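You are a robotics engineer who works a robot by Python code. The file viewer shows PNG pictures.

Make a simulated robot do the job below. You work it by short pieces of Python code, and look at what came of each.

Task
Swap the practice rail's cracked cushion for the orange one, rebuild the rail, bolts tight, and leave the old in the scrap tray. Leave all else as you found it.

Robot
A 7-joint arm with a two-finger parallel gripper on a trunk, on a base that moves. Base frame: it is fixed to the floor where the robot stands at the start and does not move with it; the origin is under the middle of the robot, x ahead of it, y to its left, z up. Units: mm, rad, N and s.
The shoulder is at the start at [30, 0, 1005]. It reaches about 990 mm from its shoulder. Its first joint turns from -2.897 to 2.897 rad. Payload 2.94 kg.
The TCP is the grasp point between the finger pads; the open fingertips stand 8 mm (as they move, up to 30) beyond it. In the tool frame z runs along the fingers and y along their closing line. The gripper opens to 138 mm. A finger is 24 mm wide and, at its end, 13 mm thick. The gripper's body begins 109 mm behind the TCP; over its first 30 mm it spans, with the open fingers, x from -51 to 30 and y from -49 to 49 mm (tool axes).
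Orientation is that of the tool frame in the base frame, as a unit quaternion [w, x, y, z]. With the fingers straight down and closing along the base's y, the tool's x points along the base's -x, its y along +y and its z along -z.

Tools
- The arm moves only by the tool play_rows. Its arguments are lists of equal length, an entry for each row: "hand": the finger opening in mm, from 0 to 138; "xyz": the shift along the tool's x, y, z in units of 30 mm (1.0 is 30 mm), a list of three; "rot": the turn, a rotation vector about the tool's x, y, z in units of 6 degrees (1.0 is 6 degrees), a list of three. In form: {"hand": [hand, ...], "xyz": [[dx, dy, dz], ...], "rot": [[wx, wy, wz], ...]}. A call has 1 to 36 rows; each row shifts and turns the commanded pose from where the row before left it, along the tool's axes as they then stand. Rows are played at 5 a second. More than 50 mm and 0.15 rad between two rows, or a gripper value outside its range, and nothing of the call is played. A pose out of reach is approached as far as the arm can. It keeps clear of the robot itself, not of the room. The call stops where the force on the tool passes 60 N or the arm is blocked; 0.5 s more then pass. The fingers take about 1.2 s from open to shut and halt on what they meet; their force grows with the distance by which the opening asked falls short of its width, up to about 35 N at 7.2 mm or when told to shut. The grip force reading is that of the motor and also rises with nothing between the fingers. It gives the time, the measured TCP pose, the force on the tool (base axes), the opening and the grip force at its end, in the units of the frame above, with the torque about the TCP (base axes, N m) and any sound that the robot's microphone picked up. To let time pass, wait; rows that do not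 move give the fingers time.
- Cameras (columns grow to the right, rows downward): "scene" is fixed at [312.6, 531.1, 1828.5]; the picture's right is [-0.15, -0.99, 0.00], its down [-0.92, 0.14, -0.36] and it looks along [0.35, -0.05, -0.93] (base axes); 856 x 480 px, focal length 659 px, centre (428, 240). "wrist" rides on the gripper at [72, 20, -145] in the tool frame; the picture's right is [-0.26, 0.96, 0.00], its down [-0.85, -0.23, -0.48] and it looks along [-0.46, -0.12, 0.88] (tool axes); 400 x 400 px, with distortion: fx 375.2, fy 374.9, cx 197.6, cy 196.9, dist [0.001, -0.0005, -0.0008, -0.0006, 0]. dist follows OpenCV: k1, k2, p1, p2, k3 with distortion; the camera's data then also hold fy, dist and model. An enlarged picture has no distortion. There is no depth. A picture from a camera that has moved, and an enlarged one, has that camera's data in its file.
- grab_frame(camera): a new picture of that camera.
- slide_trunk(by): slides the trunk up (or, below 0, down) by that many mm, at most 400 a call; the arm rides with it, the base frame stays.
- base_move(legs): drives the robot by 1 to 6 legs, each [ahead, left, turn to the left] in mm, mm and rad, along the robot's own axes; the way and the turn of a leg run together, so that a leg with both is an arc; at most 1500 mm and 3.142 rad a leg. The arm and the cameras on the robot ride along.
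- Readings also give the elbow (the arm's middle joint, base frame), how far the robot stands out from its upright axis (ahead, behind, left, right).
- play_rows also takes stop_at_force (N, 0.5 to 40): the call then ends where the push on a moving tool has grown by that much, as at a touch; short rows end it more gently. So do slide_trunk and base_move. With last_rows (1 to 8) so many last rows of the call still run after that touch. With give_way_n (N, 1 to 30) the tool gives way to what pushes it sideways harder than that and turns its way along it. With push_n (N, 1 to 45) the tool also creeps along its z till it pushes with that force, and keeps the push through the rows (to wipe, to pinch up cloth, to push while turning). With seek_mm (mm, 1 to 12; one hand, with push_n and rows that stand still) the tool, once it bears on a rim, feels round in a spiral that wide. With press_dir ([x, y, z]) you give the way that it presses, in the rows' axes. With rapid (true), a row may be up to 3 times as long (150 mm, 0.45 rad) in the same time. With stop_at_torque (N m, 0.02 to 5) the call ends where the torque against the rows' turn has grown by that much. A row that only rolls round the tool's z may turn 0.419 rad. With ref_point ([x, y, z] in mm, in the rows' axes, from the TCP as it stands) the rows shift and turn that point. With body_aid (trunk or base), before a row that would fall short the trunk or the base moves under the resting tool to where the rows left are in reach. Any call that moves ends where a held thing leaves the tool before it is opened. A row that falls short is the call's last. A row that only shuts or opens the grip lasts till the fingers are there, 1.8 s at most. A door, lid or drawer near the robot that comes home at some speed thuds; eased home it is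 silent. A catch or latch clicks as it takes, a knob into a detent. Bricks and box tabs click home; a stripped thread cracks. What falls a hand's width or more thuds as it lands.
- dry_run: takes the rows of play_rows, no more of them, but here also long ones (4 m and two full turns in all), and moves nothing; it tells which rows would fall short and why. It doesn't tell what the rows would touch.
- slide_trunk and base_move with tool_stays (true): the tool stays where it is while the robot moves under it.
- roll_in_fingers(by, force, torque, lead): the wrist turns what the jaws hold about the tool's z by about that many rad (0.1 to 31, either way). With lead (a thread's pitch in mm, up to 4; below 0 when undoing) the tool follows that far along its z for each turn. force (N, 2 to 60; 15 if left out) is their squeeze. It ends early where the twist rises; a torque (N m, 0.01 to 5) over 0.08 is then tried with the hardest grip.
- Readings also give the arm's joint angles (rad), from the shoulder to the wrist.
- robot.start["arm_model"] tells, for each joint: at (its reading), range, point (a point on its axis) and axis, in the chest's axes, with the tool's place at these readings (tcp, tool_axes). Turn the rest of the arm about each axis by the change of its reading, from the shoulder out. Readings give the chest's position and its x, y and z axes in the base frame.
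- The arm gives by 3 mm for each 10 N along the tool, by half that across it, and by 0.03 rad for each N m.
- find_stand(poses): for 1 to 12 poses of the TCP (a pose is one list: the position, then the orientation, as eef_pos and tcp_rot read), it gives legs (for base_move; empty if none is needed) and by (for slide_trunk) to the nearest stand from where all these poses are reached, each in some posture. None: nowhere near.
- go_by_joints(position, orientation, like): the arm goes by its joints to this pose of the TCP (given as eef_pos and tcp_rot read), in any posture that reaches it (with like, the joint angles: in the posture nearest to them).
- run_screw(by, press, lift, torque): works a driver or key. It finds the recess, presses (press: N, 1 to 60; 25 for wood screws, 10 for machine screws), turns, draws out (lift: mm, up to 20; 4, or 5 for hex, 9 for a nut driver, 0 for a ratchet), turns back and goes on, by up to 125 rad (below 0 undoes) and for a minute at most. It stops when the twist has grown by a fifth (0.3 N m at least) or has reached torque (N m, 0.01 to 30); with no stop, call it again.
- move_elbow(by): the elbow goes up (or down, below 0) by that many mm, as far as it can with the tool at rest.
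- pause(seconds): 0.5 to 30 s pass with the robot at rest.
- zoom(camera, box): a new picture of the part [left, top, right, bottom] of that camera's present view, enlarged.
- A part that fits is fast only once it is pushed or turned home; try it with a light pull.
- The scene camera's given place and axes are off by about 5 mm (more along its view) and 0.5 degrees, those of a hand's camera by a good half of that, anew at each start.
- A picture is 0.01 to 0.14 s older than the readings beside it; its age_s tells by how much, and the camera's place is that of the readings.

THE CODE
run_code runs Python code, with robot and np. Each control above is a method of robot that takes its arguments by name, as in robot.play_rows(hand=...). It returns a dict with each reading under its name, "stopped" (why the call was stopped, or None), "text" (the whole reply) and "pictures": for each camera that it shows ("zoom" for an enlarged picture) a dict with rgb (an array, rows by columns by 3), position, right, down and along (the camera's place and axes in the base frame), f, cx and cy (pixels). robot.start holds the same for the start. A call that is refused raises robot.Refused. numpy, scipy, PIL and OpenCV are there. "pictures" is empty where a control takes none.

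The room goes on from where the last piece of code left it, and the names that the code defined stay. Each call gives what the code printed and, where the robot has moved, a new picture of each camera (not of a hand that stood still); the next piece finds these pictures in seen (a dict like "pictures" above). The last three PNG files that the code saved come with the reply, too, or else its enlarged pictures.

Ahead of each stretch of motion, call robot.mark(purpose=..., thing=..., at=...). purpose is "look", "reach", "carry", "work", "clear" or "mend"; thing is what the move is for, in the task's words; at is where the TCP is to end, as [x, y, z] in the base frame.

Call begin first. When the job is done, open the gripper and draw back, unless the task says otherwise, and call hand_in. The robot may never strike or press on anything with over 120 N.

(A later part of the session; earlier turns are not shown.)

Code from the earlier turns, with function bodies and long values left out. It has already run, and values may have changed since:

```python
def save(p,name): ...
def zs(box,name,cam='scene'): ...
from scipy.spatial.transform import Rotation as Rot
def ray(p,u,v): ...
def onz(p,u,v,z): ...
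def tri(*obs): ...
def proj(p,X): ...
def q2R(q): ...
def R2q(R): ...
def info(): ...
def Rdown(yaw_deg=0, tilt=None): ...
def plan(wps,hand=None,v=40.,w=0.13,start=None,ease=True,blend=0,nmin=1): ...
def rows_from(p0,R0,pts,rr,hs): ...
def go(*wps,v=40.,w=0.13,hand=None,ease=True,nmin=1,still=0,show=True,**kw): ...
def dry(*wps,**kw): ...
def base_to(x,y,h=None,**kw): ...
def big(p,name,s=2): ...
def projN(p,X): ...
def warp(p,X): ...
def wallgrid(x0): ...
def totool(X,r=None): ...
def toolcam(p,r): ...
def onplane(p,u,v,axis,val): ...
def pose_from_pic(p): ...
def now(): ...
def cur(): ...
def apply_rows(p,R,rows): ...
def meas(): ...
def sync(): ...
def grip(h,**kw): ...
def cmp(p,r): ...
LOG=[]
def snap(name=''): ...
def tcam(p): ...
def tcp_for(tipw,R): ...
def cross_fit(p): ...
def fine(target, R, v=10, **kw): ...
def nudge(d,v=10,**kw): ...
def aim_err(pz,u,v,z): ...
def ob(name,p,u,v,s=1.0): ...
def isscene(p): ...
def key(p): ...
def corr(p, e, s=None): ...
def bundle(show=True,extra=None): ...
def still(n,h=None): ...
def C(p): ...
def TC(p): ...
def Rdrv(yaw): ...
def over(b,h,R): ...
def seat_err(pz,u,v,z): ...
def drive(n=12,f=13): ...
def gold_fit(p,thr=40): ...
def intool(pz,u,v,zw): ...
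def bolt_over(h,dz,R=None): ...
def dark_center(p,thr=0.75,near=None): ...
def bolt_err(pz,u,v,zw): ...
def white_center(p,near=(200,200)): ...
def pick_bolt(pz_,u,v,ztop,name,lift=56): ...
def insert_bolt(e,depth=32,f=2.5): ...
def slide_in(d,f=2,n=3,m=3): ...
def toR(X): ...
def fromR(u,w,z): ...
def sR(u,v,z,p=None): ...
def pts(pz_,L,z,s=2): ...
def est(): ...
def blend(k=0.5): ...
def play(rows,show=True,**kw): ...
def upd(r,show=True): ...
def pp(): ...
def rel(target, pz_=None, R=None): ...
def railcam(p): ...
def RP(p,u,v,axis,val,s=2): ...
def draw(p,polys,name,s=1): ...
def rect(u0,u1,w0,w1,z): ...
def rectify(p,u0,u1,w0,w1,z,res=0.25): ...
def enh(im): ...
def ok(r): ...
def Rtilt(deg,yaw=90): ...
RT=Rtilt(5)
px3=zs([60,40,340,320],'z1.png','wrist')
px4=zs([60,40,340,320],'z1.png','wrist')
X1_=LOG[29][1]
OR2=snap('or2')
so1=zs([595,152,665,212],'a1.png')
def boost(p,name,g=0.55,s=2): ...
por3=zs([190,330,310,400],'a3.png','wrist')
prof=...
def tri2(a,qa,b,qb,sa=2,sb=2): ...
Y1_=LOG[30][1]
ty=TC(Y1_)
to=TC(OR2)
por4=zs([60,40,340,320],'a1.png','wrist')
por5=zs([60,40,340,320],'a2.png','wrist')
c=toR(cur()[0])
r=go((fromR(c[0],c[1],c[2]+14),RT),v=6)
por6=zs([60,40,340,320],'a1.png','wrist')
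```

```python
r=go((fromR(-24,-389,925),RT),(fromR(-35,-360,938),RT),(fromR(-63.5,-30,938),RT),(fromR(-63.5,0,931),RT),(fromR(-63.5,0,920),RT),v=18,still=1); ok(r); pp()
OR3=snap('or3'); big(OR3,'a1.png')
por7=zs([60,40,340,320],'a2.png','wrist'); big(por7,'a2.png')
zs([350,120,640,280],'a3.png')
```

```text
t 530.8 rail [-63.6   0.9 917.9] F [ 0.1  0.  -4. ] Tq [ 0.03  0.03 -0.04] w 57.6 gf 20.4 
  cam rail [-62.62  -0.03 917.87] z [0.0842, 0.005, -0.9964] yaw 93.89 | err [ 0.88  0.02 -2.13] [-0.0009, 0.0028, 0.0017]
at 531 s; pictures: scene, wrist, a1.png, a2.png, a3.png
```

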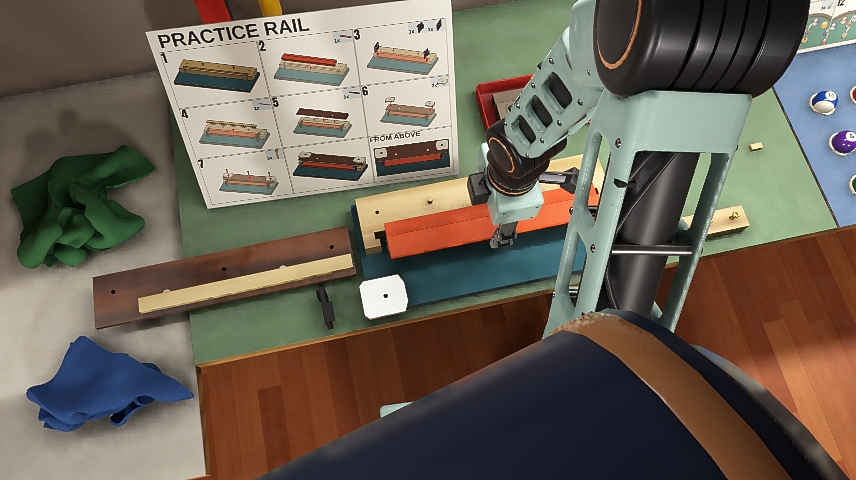

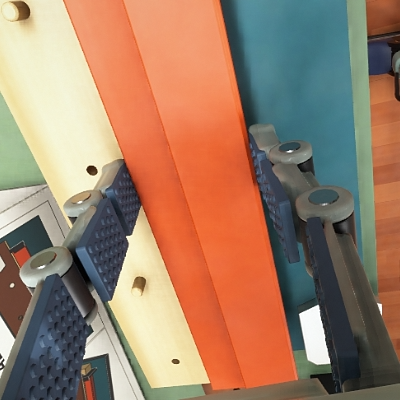

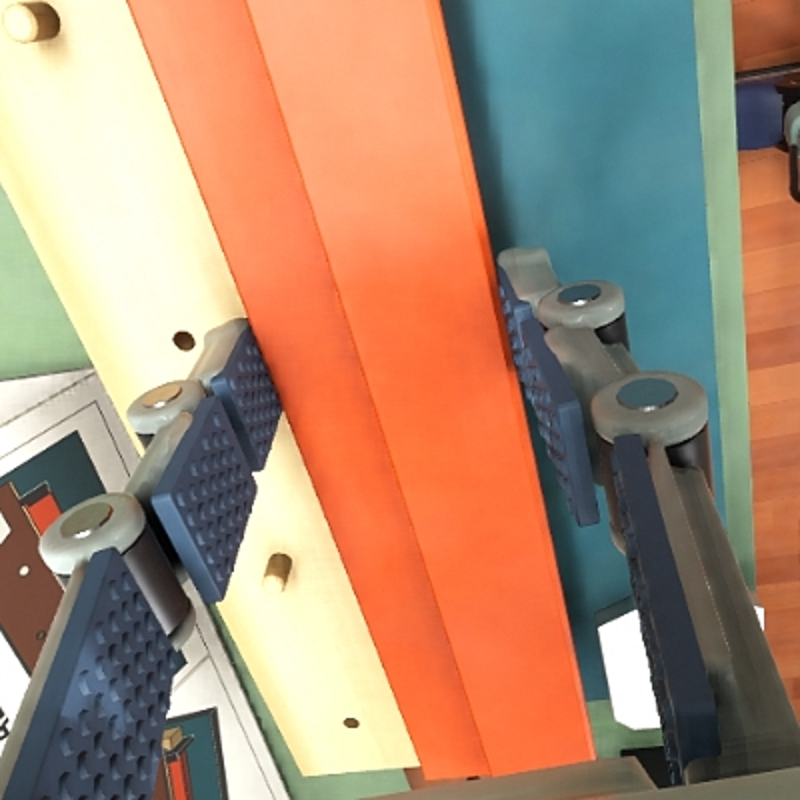

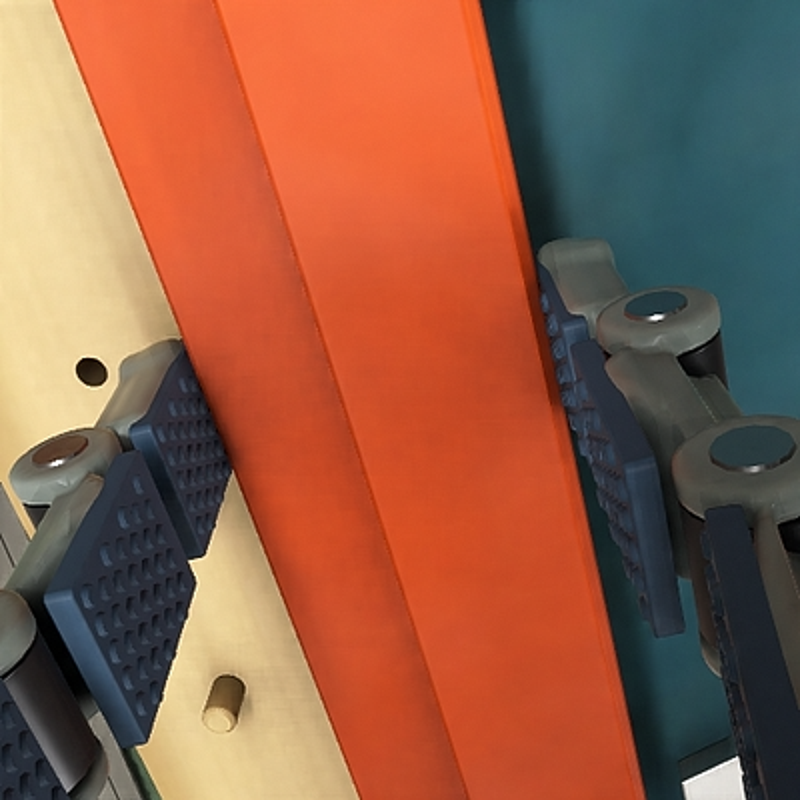

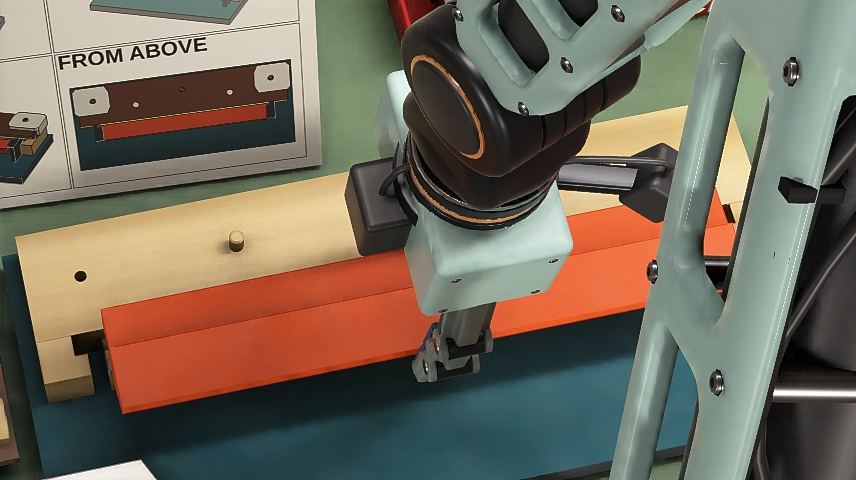

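```python
so3=zs([360,212,430,268],'a1.png'); boost(so3,'a1.png',0.7)
so4=zs([560,170,630,226],'a2.png'); boost(so4,'a2.png',0.7)
por8=zs([160,330,310,400],'a3.png','wrist'); boost(por8,'a3.png',1.0)
for nm,p_,h,dw in (('px3',px3,(51,424),(197,782)),('px4',px4,(69,398),(207,750)),('now',por7,(91,372),(219,718))):
    a=toR(pose_from_pic(p_)[0]); print(nm,a,pts(p_,[h],871),pts(p_,[dw],883))
```

```text
px3 [-62.89  -0.63 895.57] [[  0.09  -1.17 871.  ]] [[ -2.92  78.68 883.  ]]
px4 [-62.84   1.04 905.87] [[  0.22   0.19 871.  ]] [[ -1.9   81.49 883.  ]]
now [-62.62  -0.03 917.87] [[  0.39  -0.36 871.  ]] [[ -0.85  82.89 883.  ]]
at 531 s; pictures: a1.png, a2.png, a3.png
```

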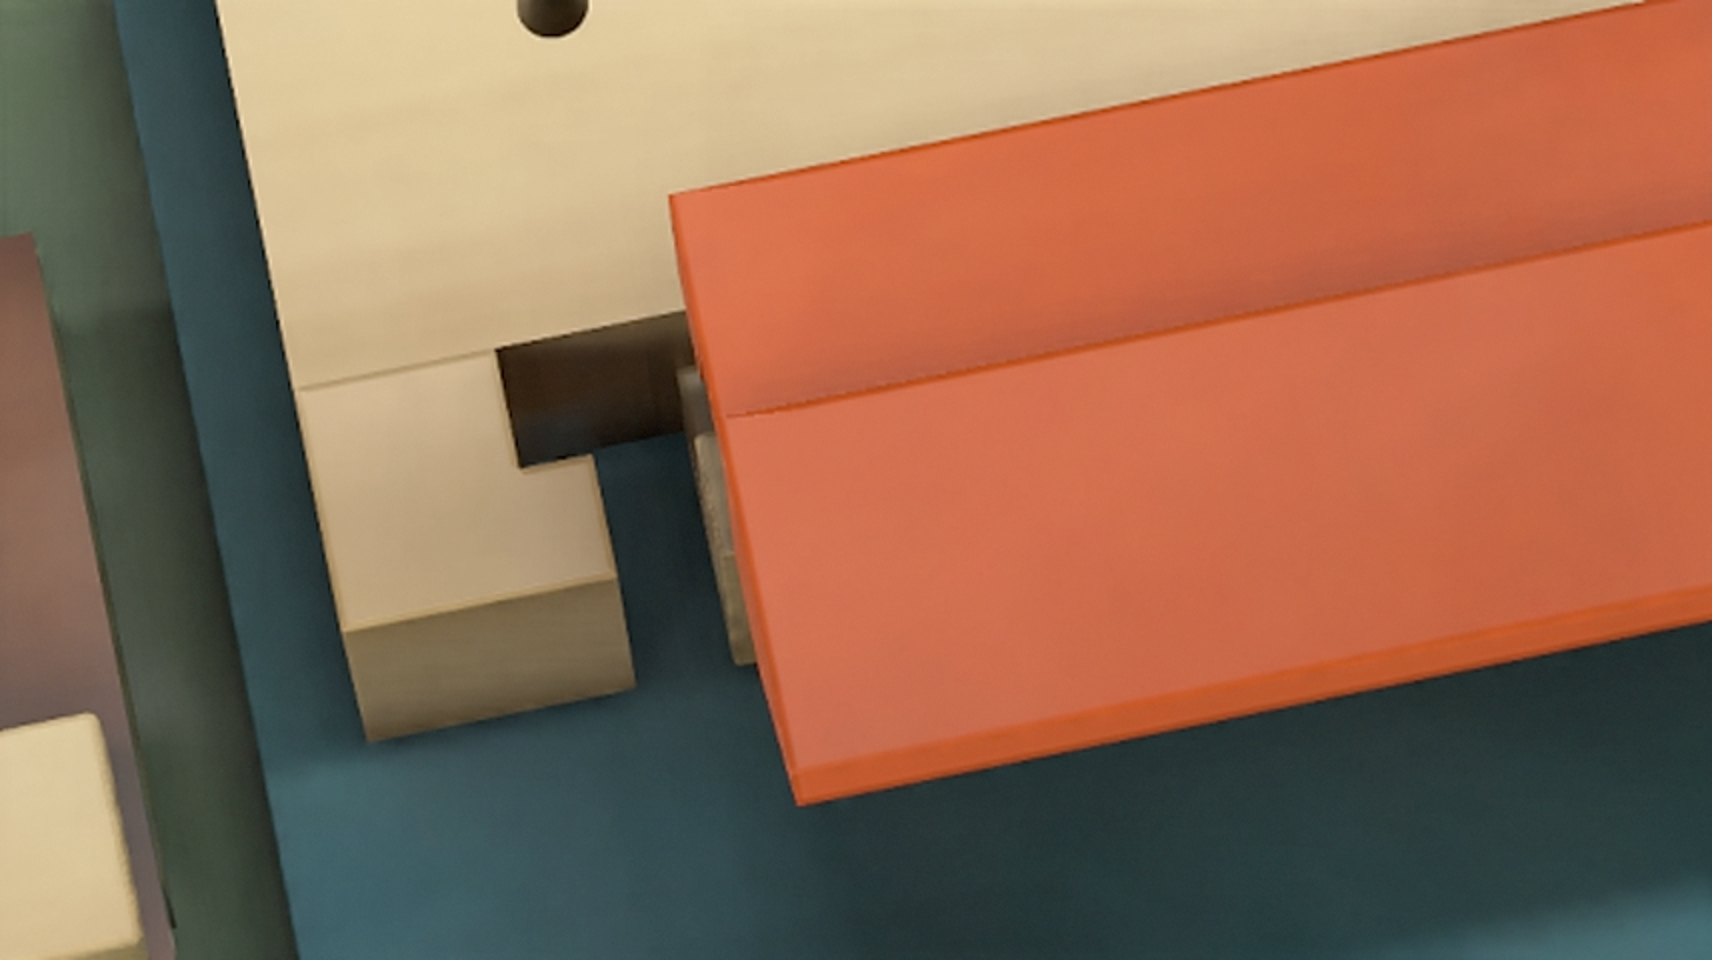

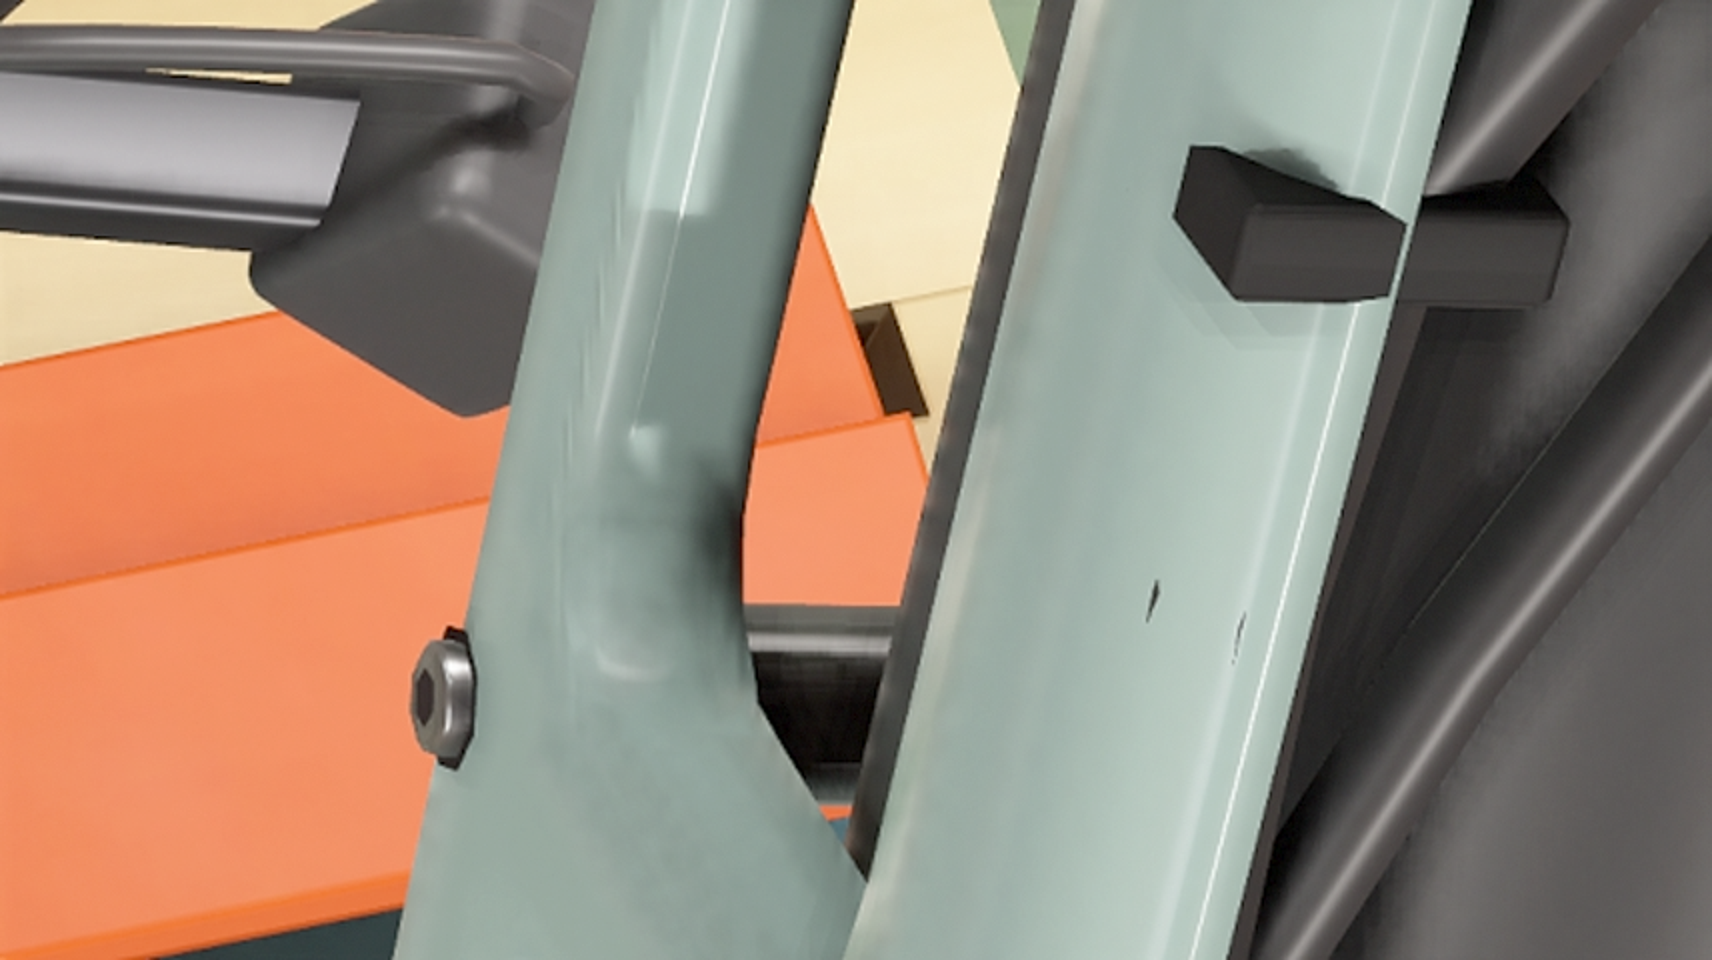

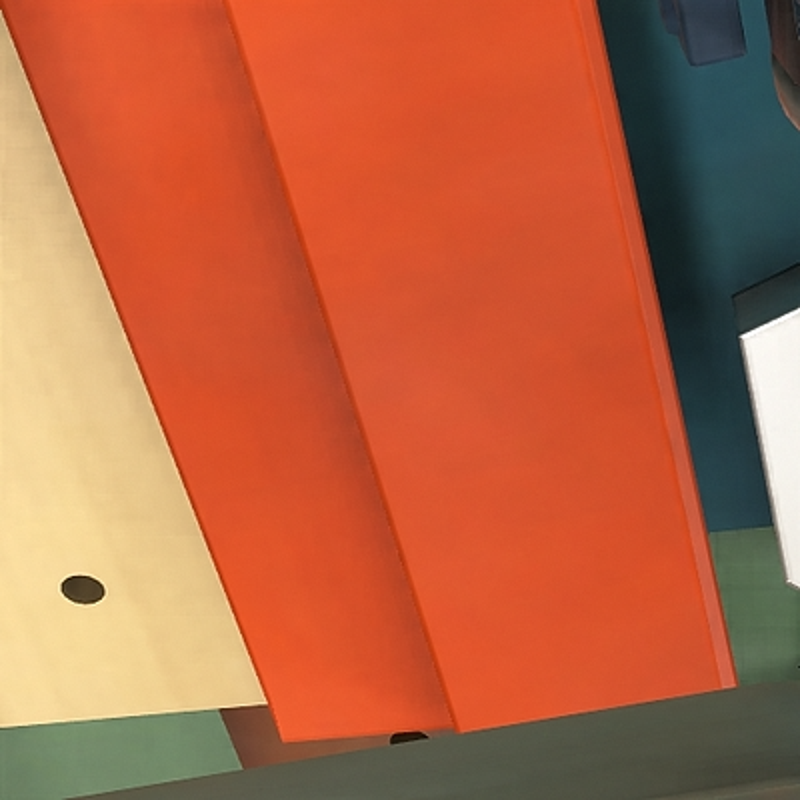

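```python
A,e=tri2(so3,(670,195),por8,(281,742)); print('rear corner L',A,e)
print('hole L wrist',pts(por8,[(83,590)],871))
zr=A[2]
print('pocket L',RP(so3,496,350,'z',871),RP(so3,520,467,'z',871),RP(so3,591,456,'z',871),'wall end',RP(so3,697,438,'z',871),RP(so3,721,556,'z',871))
print('L rear',RP(so3,670,195,'z',zr),'step',RP(so3,727,415,'z',zr+6),'nose',RP(so3,799,806,'z',zr+.5))
print('pocket R',RP(so4,890,303,'z',871),RP(so4,929,414,'z',871))
print('R step',RP(so4,907,412,'z',zr+6),'rear edge',RP(so4,0,366,'z',zr),RP(so4,275,312,'z',zr),'end',RP(so4,810,208,'z',zr))
```

```text
rear corner L [-32.92 163.87 900.95] 0.01
hole L wrist [[ -0.24 169.14 871.  ]]
pocket L [-32.23 181.5  871.  ] [-43.85 181.48 871.  ] [-44.16 175.   871.  ] wall end [-44.47 165.29 871.  ] [-56.1  165.36 871.  ]
L rear [-32.91 163.87 900.95] step [-56.75 163.09 906.95] nose [-91.53 163.83 901.45]
pocket R [ -31.77 -181.79  871.  ] [ -43.44 -181.91  871.  ]
R step [ -56.71 -166.23  906.95] rear edge [-32.79 -89.68 900.95] [ -32.85 -115.51  900.95] end [ -33.07 -166.04  900.95]
at 531 s; pictures: none, as the robot has not moved
```

```python
c=toR(cur()[0]); print(c)
RT2=Rot.from_rotvec([0,0,np.radians(0.08)])*RT
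r=go((fromR(c[0]+0.4,c[1]+1.0,c[2]-2),RT2),(fromR(c[0]+0.4,c[1]+1.0,893.5),RT2),v=2.5,ease=False,stop_at_force=4); pp()
por9=zs([60,40,340,320],'a2.png','wrist'); big(por9,'a2.png')
so5=zs([360,212,430,268],'a1.png'); boost(so5,'a1.png',0.7)
```

```text
[-63.5   0.  920. ]
t 532.1 rail [-61.2   0.1 916.9] F [-0.9 -0.4 -2.6] Tq [ 0.16 -0.01  0.01] w 57.6 gf 19.5 stopped in row 4: the force on the tool changed by as much as was asked
  cam rail [-61.46  -0.82 915.65] z [0.0867, 0.004, -0.9962] yaw 94.01 | err [ 1.76 -1.71 -0.62] [-0.0021, 0.0003, 0.0023]
at 532 s; pictures: scene, wrist, a2.png, a1.png
```

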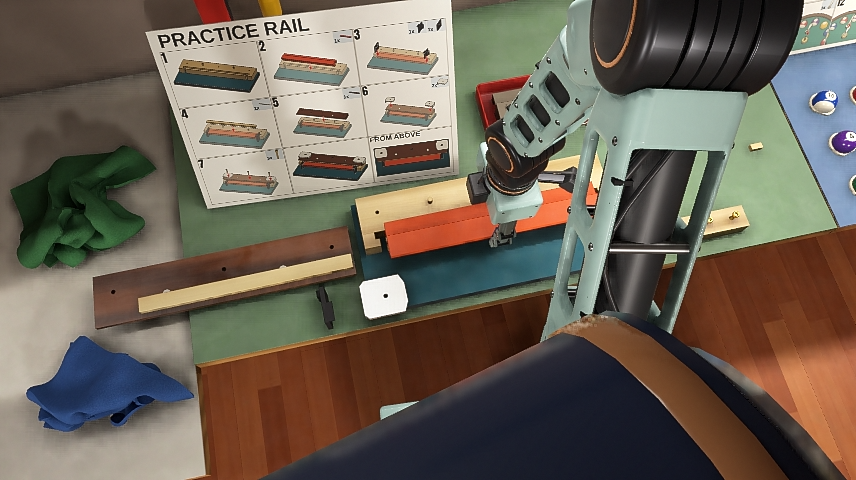

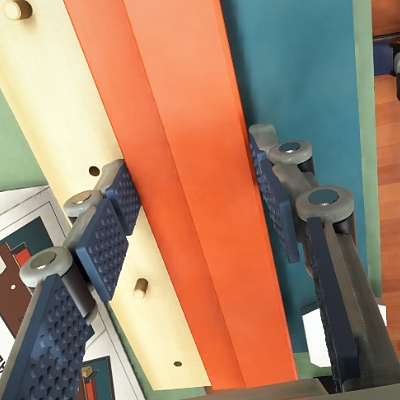

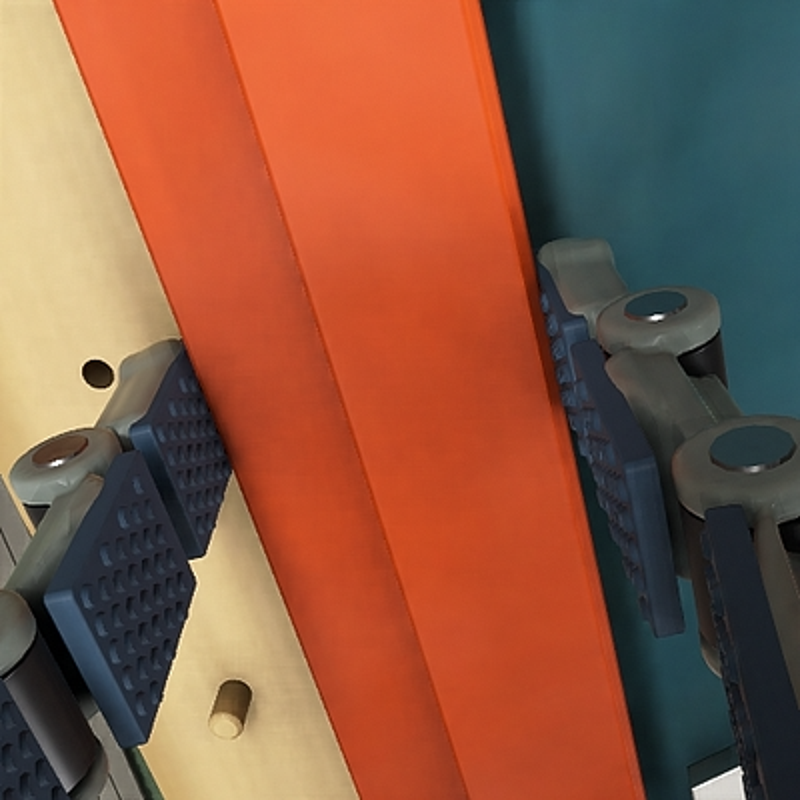

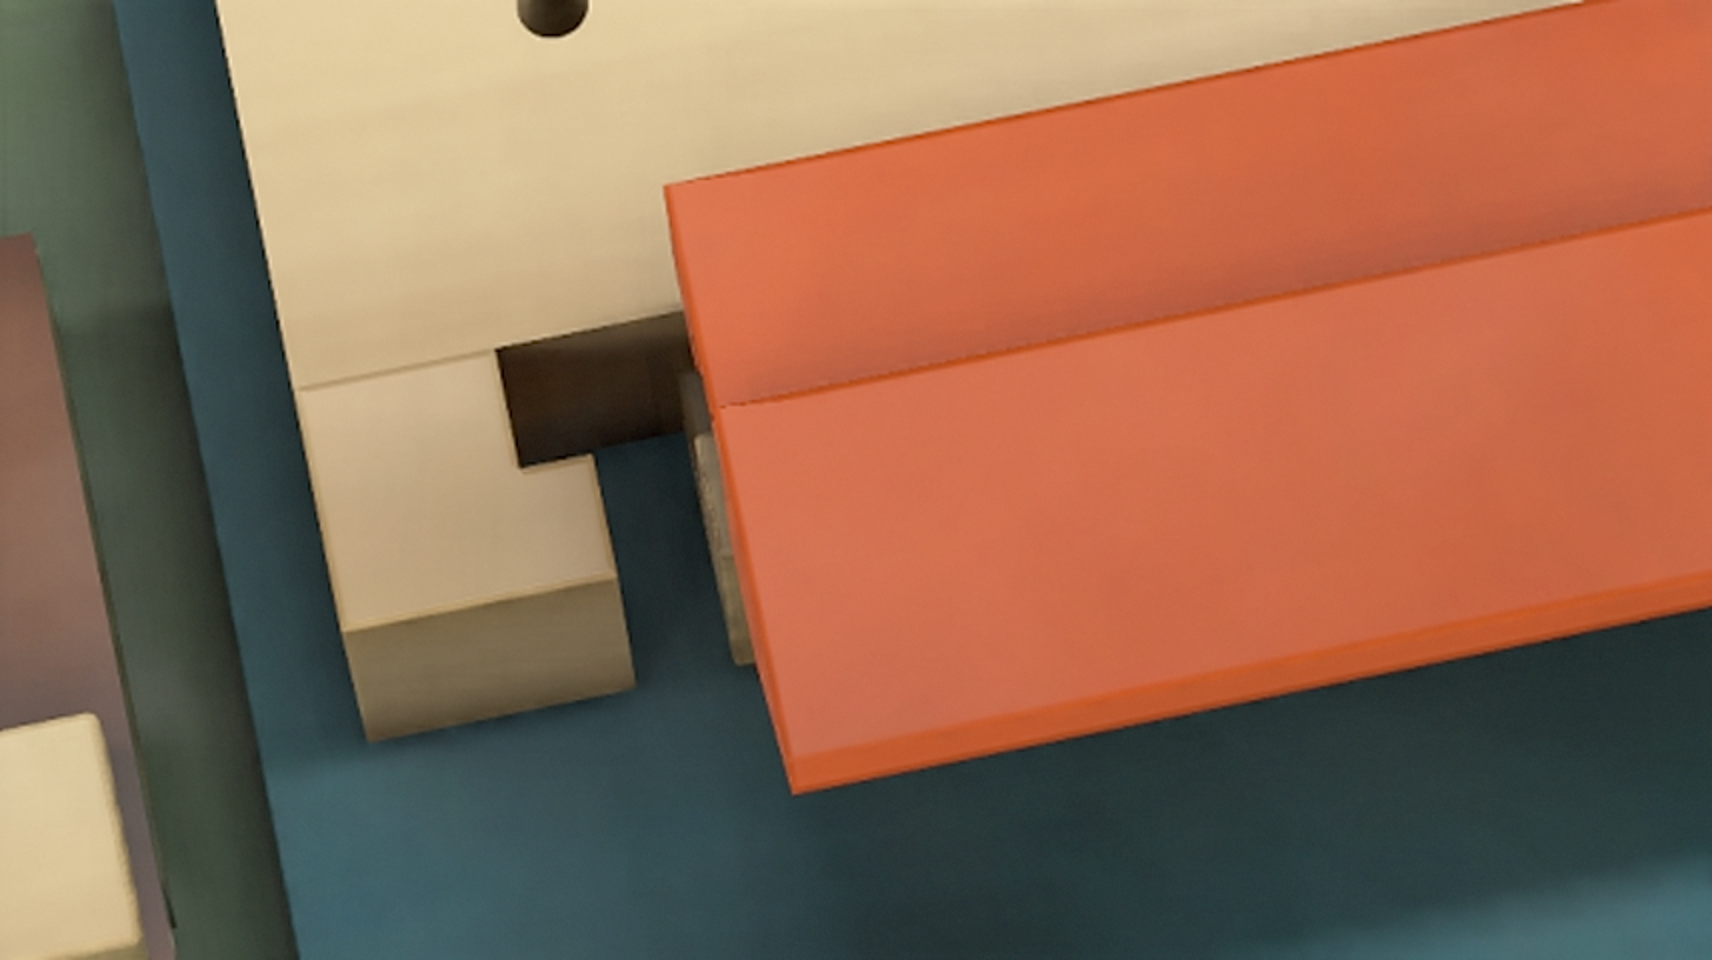

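```python
por10=zs([160,330,310,400],'a3.png','wrist')
print('rear corner L',tri2(so5,(665,185),por8 if False else por10,(281,742)))
for z in (899,899.5): print(RP(so5,665,185,'z',z),RP(so5,720,407,'z',z+6))
print(pts(por9,[(98,374)],871), toR(cur()[0]))
```

```text
rear corner L (array([-31.31, 164.06, 898.17]), np.float64(1.05))
[-31.08 164.07 899.  ] [-55.13 163.5  905.  ]
[-31.29 164.08 899.5 ] [-55.32 163.51 905.5 ]
[[ -0.65  -1.13 871.  ]] [-63.1    1.   916.28]
at 532 s; pictures: a3.png
```

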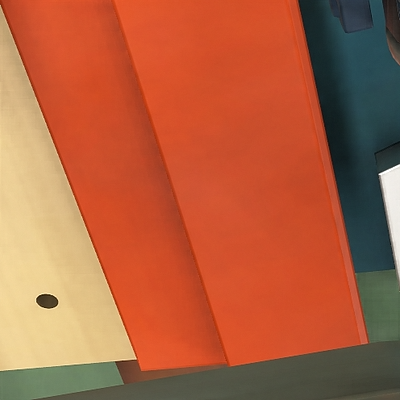

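```python
r=go((fromR(-64.8,1.7,916.6),RT2),v=2,ease=False,still=1); pp()
so5=zs([360,212,430,268],'a1.png'); boost(so5,'a1.png',0.7)
por9=zs([60,40,340,320],'a2.png','wrist'); big(por9,'a2.png')
```

```text
t 532.6 rail [-64.7   0.8 916.2] F [-0.7  0.5 -3.5] Tq [0.02 0.   0.01] w 57.6 gf 20.8 
  cam rail [-64.81   1.74 915.77] z [0.0859, 0.003, -0.9963] yaw 93.94 | err [-0.01  0.04 -0.83] [-0.0029, 0.0011, 0.0009]
at 533 s; pictures: scene, wrist, a1.png, a2.png
```

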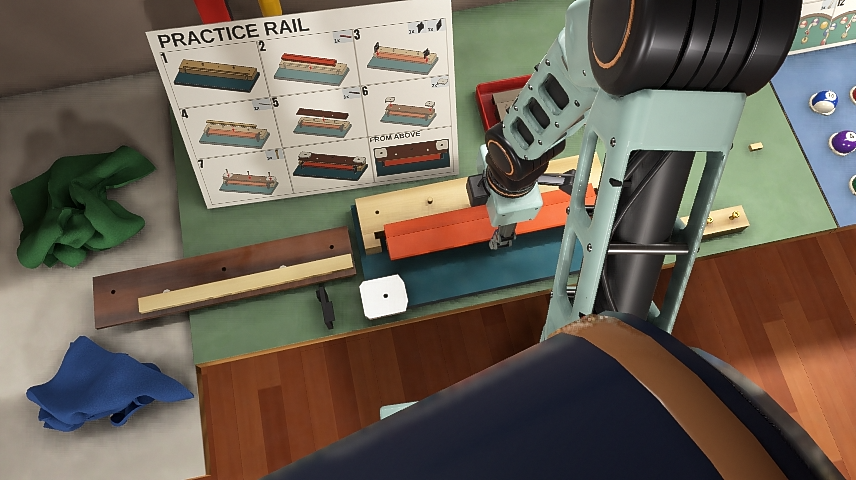

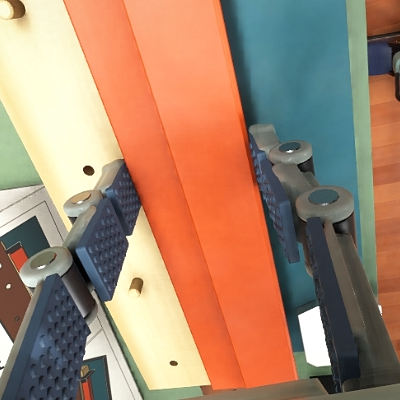

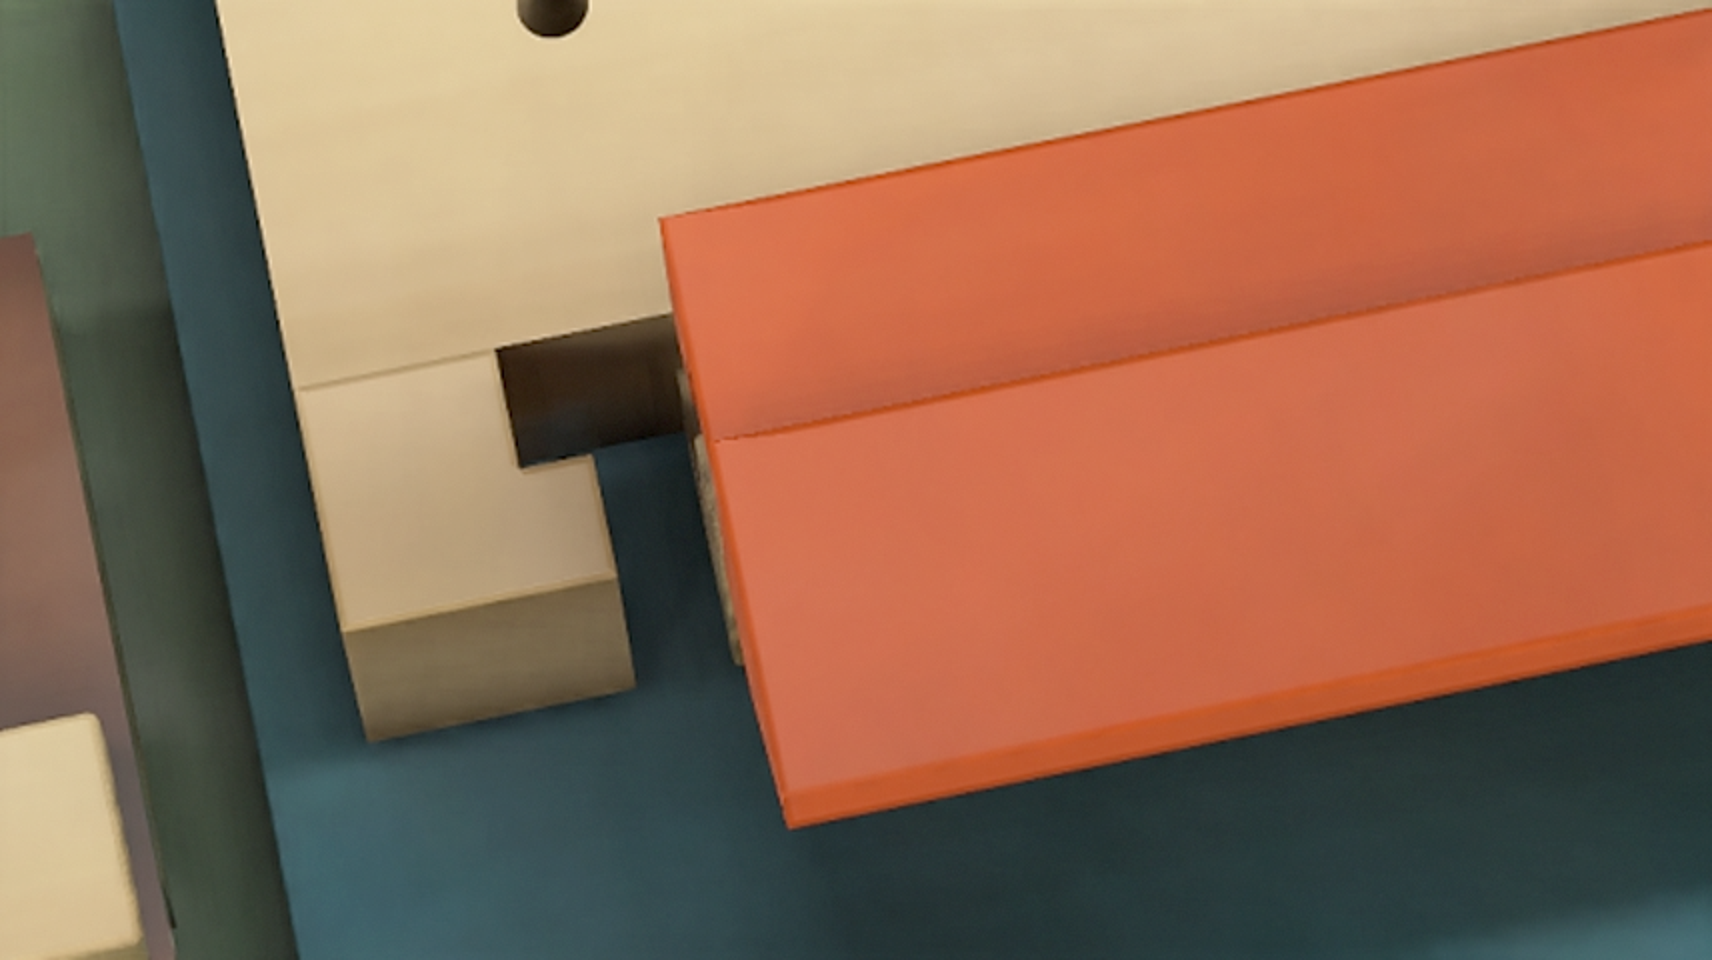

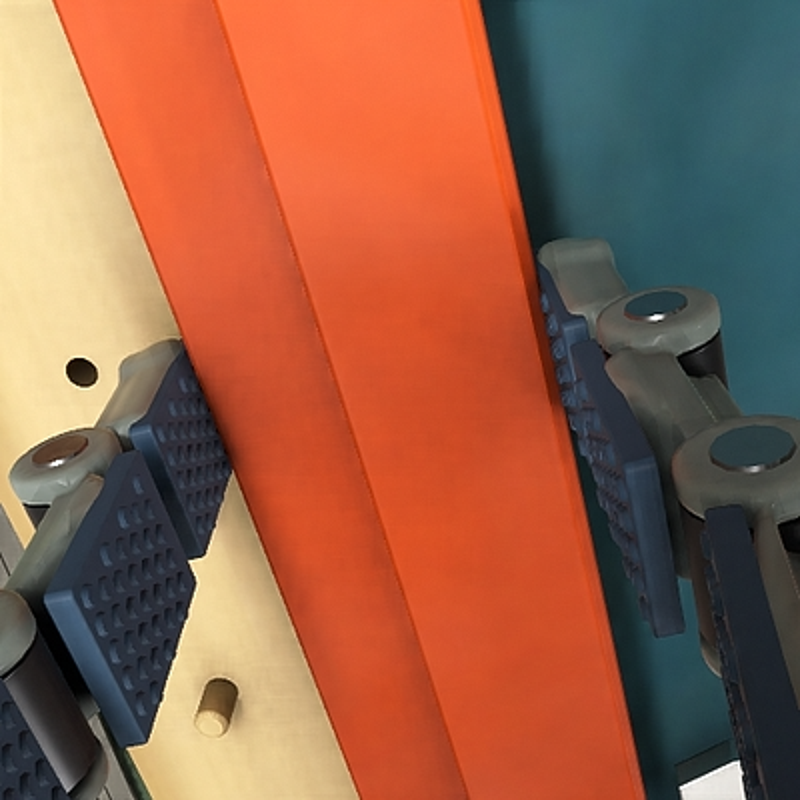

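```python
r=go((fromR(-64.4,1.7,910.5),RT2),v=2,ease=False,stop_at_force=4); pp()
so5=zs([360,212,430,268],'a1.png'); boost(so5,'a1.png',0.7)
por9=zs([60,40,340,320],'a2.png','wrist'); big(por9,'a2.png')
```

```text
t 533.9 rail [-62.8   0.8 911.2] F [ 0.4  0.1 -4.2] Tq [ 0.01 -0.01 -0.04] w 57.6 gf 20.5 
  cam rail [-62.38   2.41 909.78] z [0.0851, 0.0061, -0.9964] yaw 93.85 | err [ 1.97  0.84 -0.72] [0.0003, 0.0019, -0.0003]
at 534 s; pictures: scene, wrist, a1.png, a2.png
```

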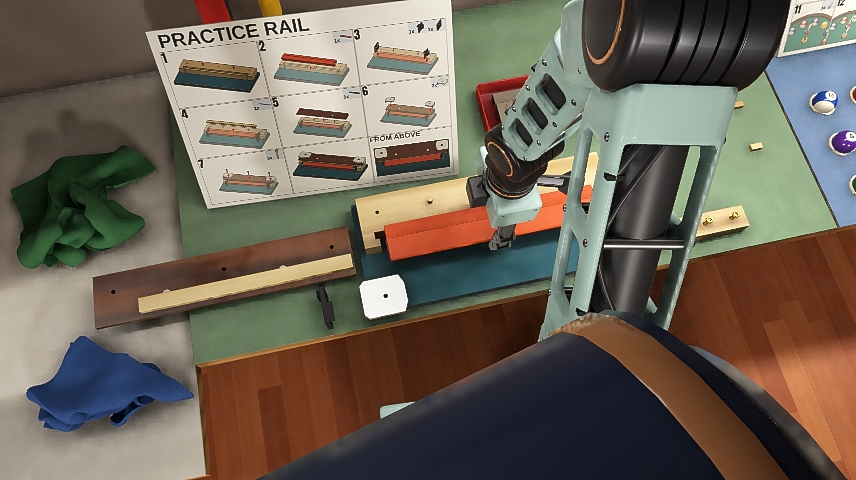

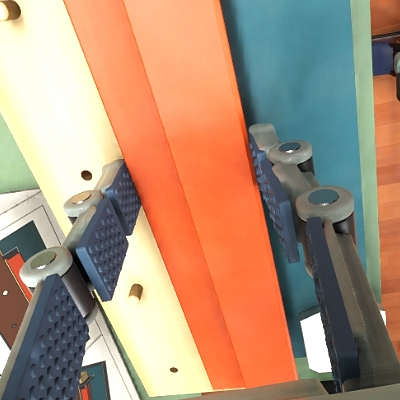

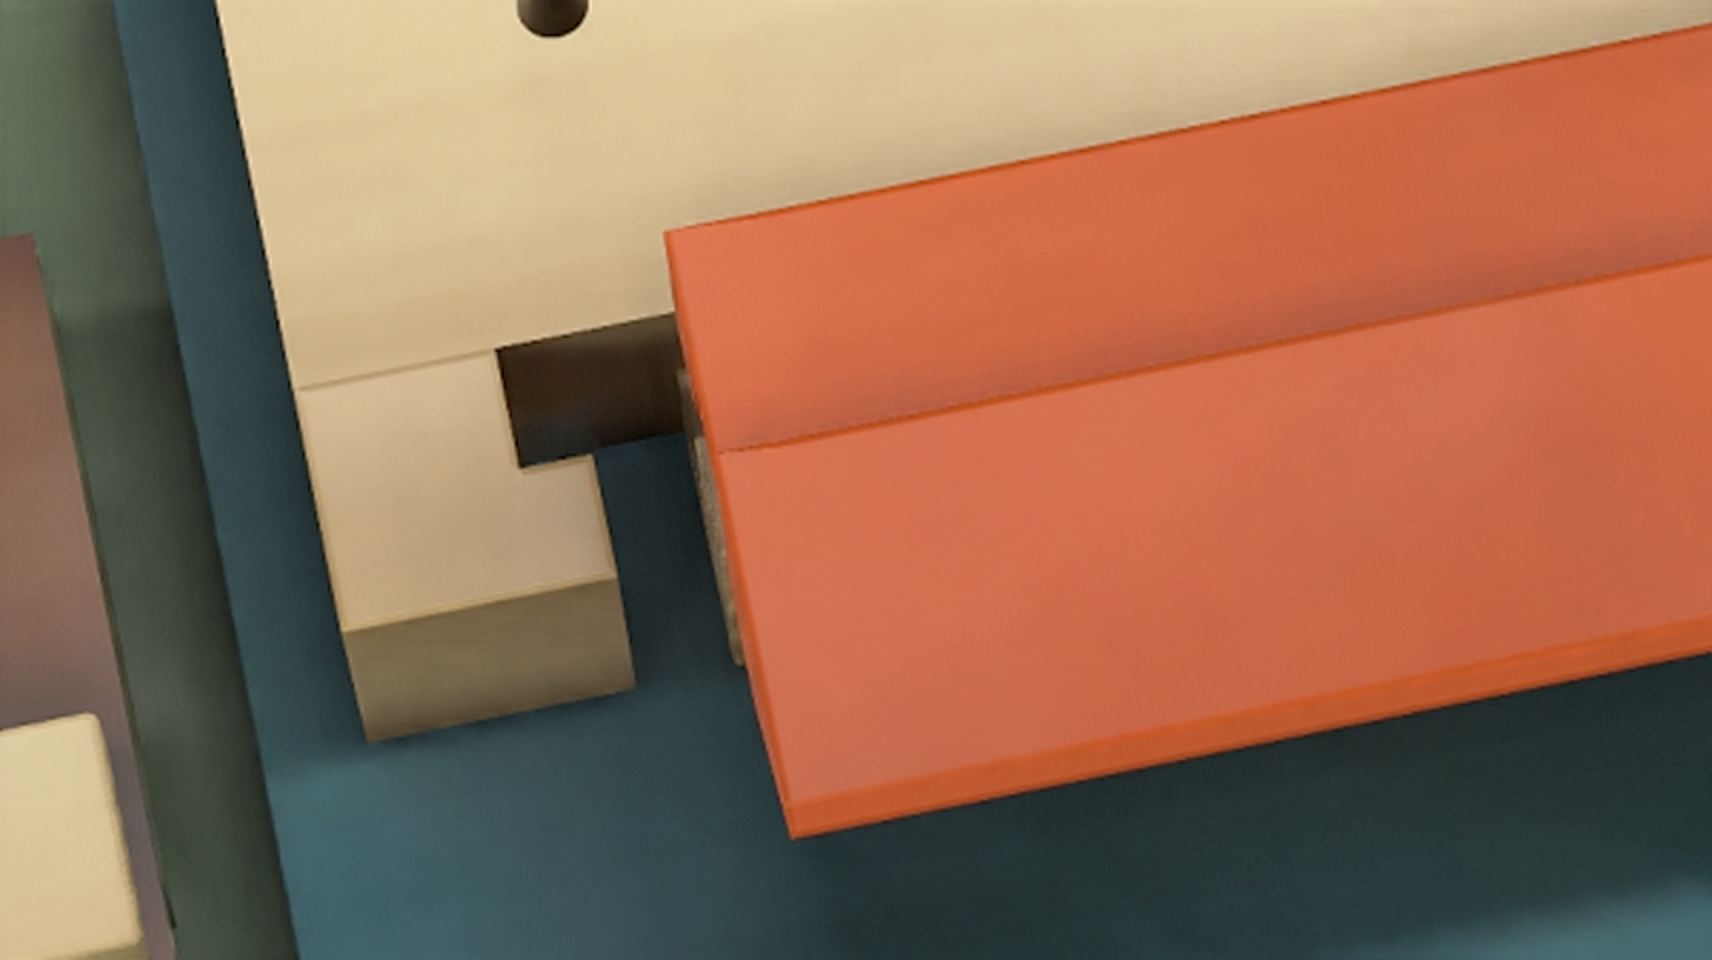

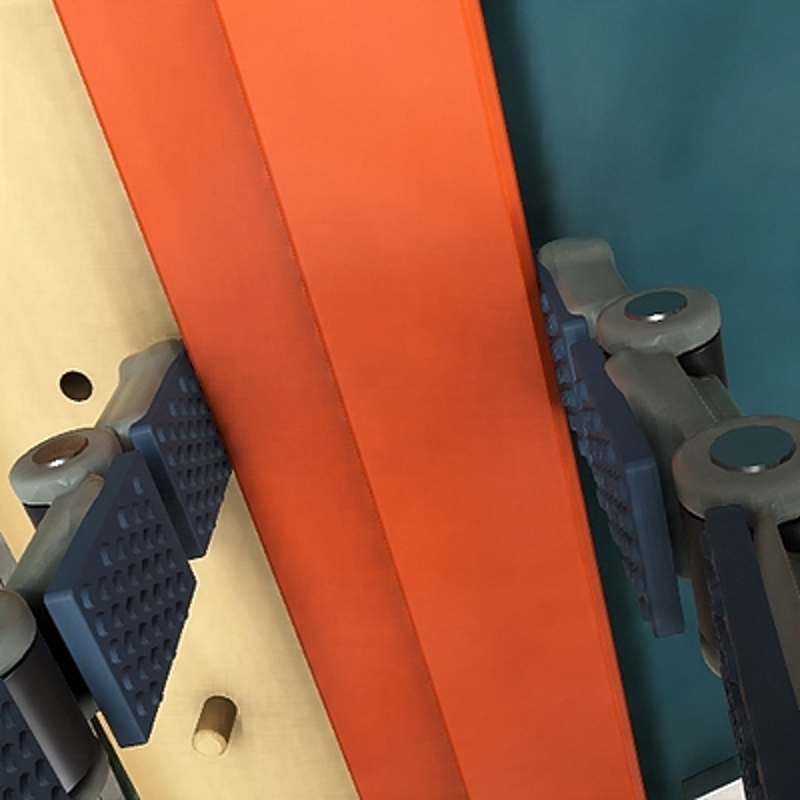

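```python
print(RP(so5,665,232,'z',893.3))
r=go((fromR(-64.3,1.6,893.5),RT2),v=2.5,ease=False,stop_at_force=5); pp()
so5=zs([360,212,430,268],'a1.png'); boost(so5,'a1.png',0.7)
por9=zs([60,40,340,320],'a2.png','wrist'); big(por9,'a2.png')
```

```text
[-33.18 164.8  893.3 ]
t 536.0 rail [-63.7   2.3 896.7] F [ 0.   0.1 -2.2] Tq [ 0.03 -0.01 -0.05] w 57.6 gf 20.2 stopped in row 7: the force on the tool changed by as much as was asked
  cam rail [-63.2    2.1  895.87] z [0.0865, 0.0056, -0.9962] yaw 93.93 | err [ 1.08  0.55 -0.41] [-0.0004, 0.0005, 0.0009]
at 536 s; pictures: scene, wrist, a1.png, a2.png
```

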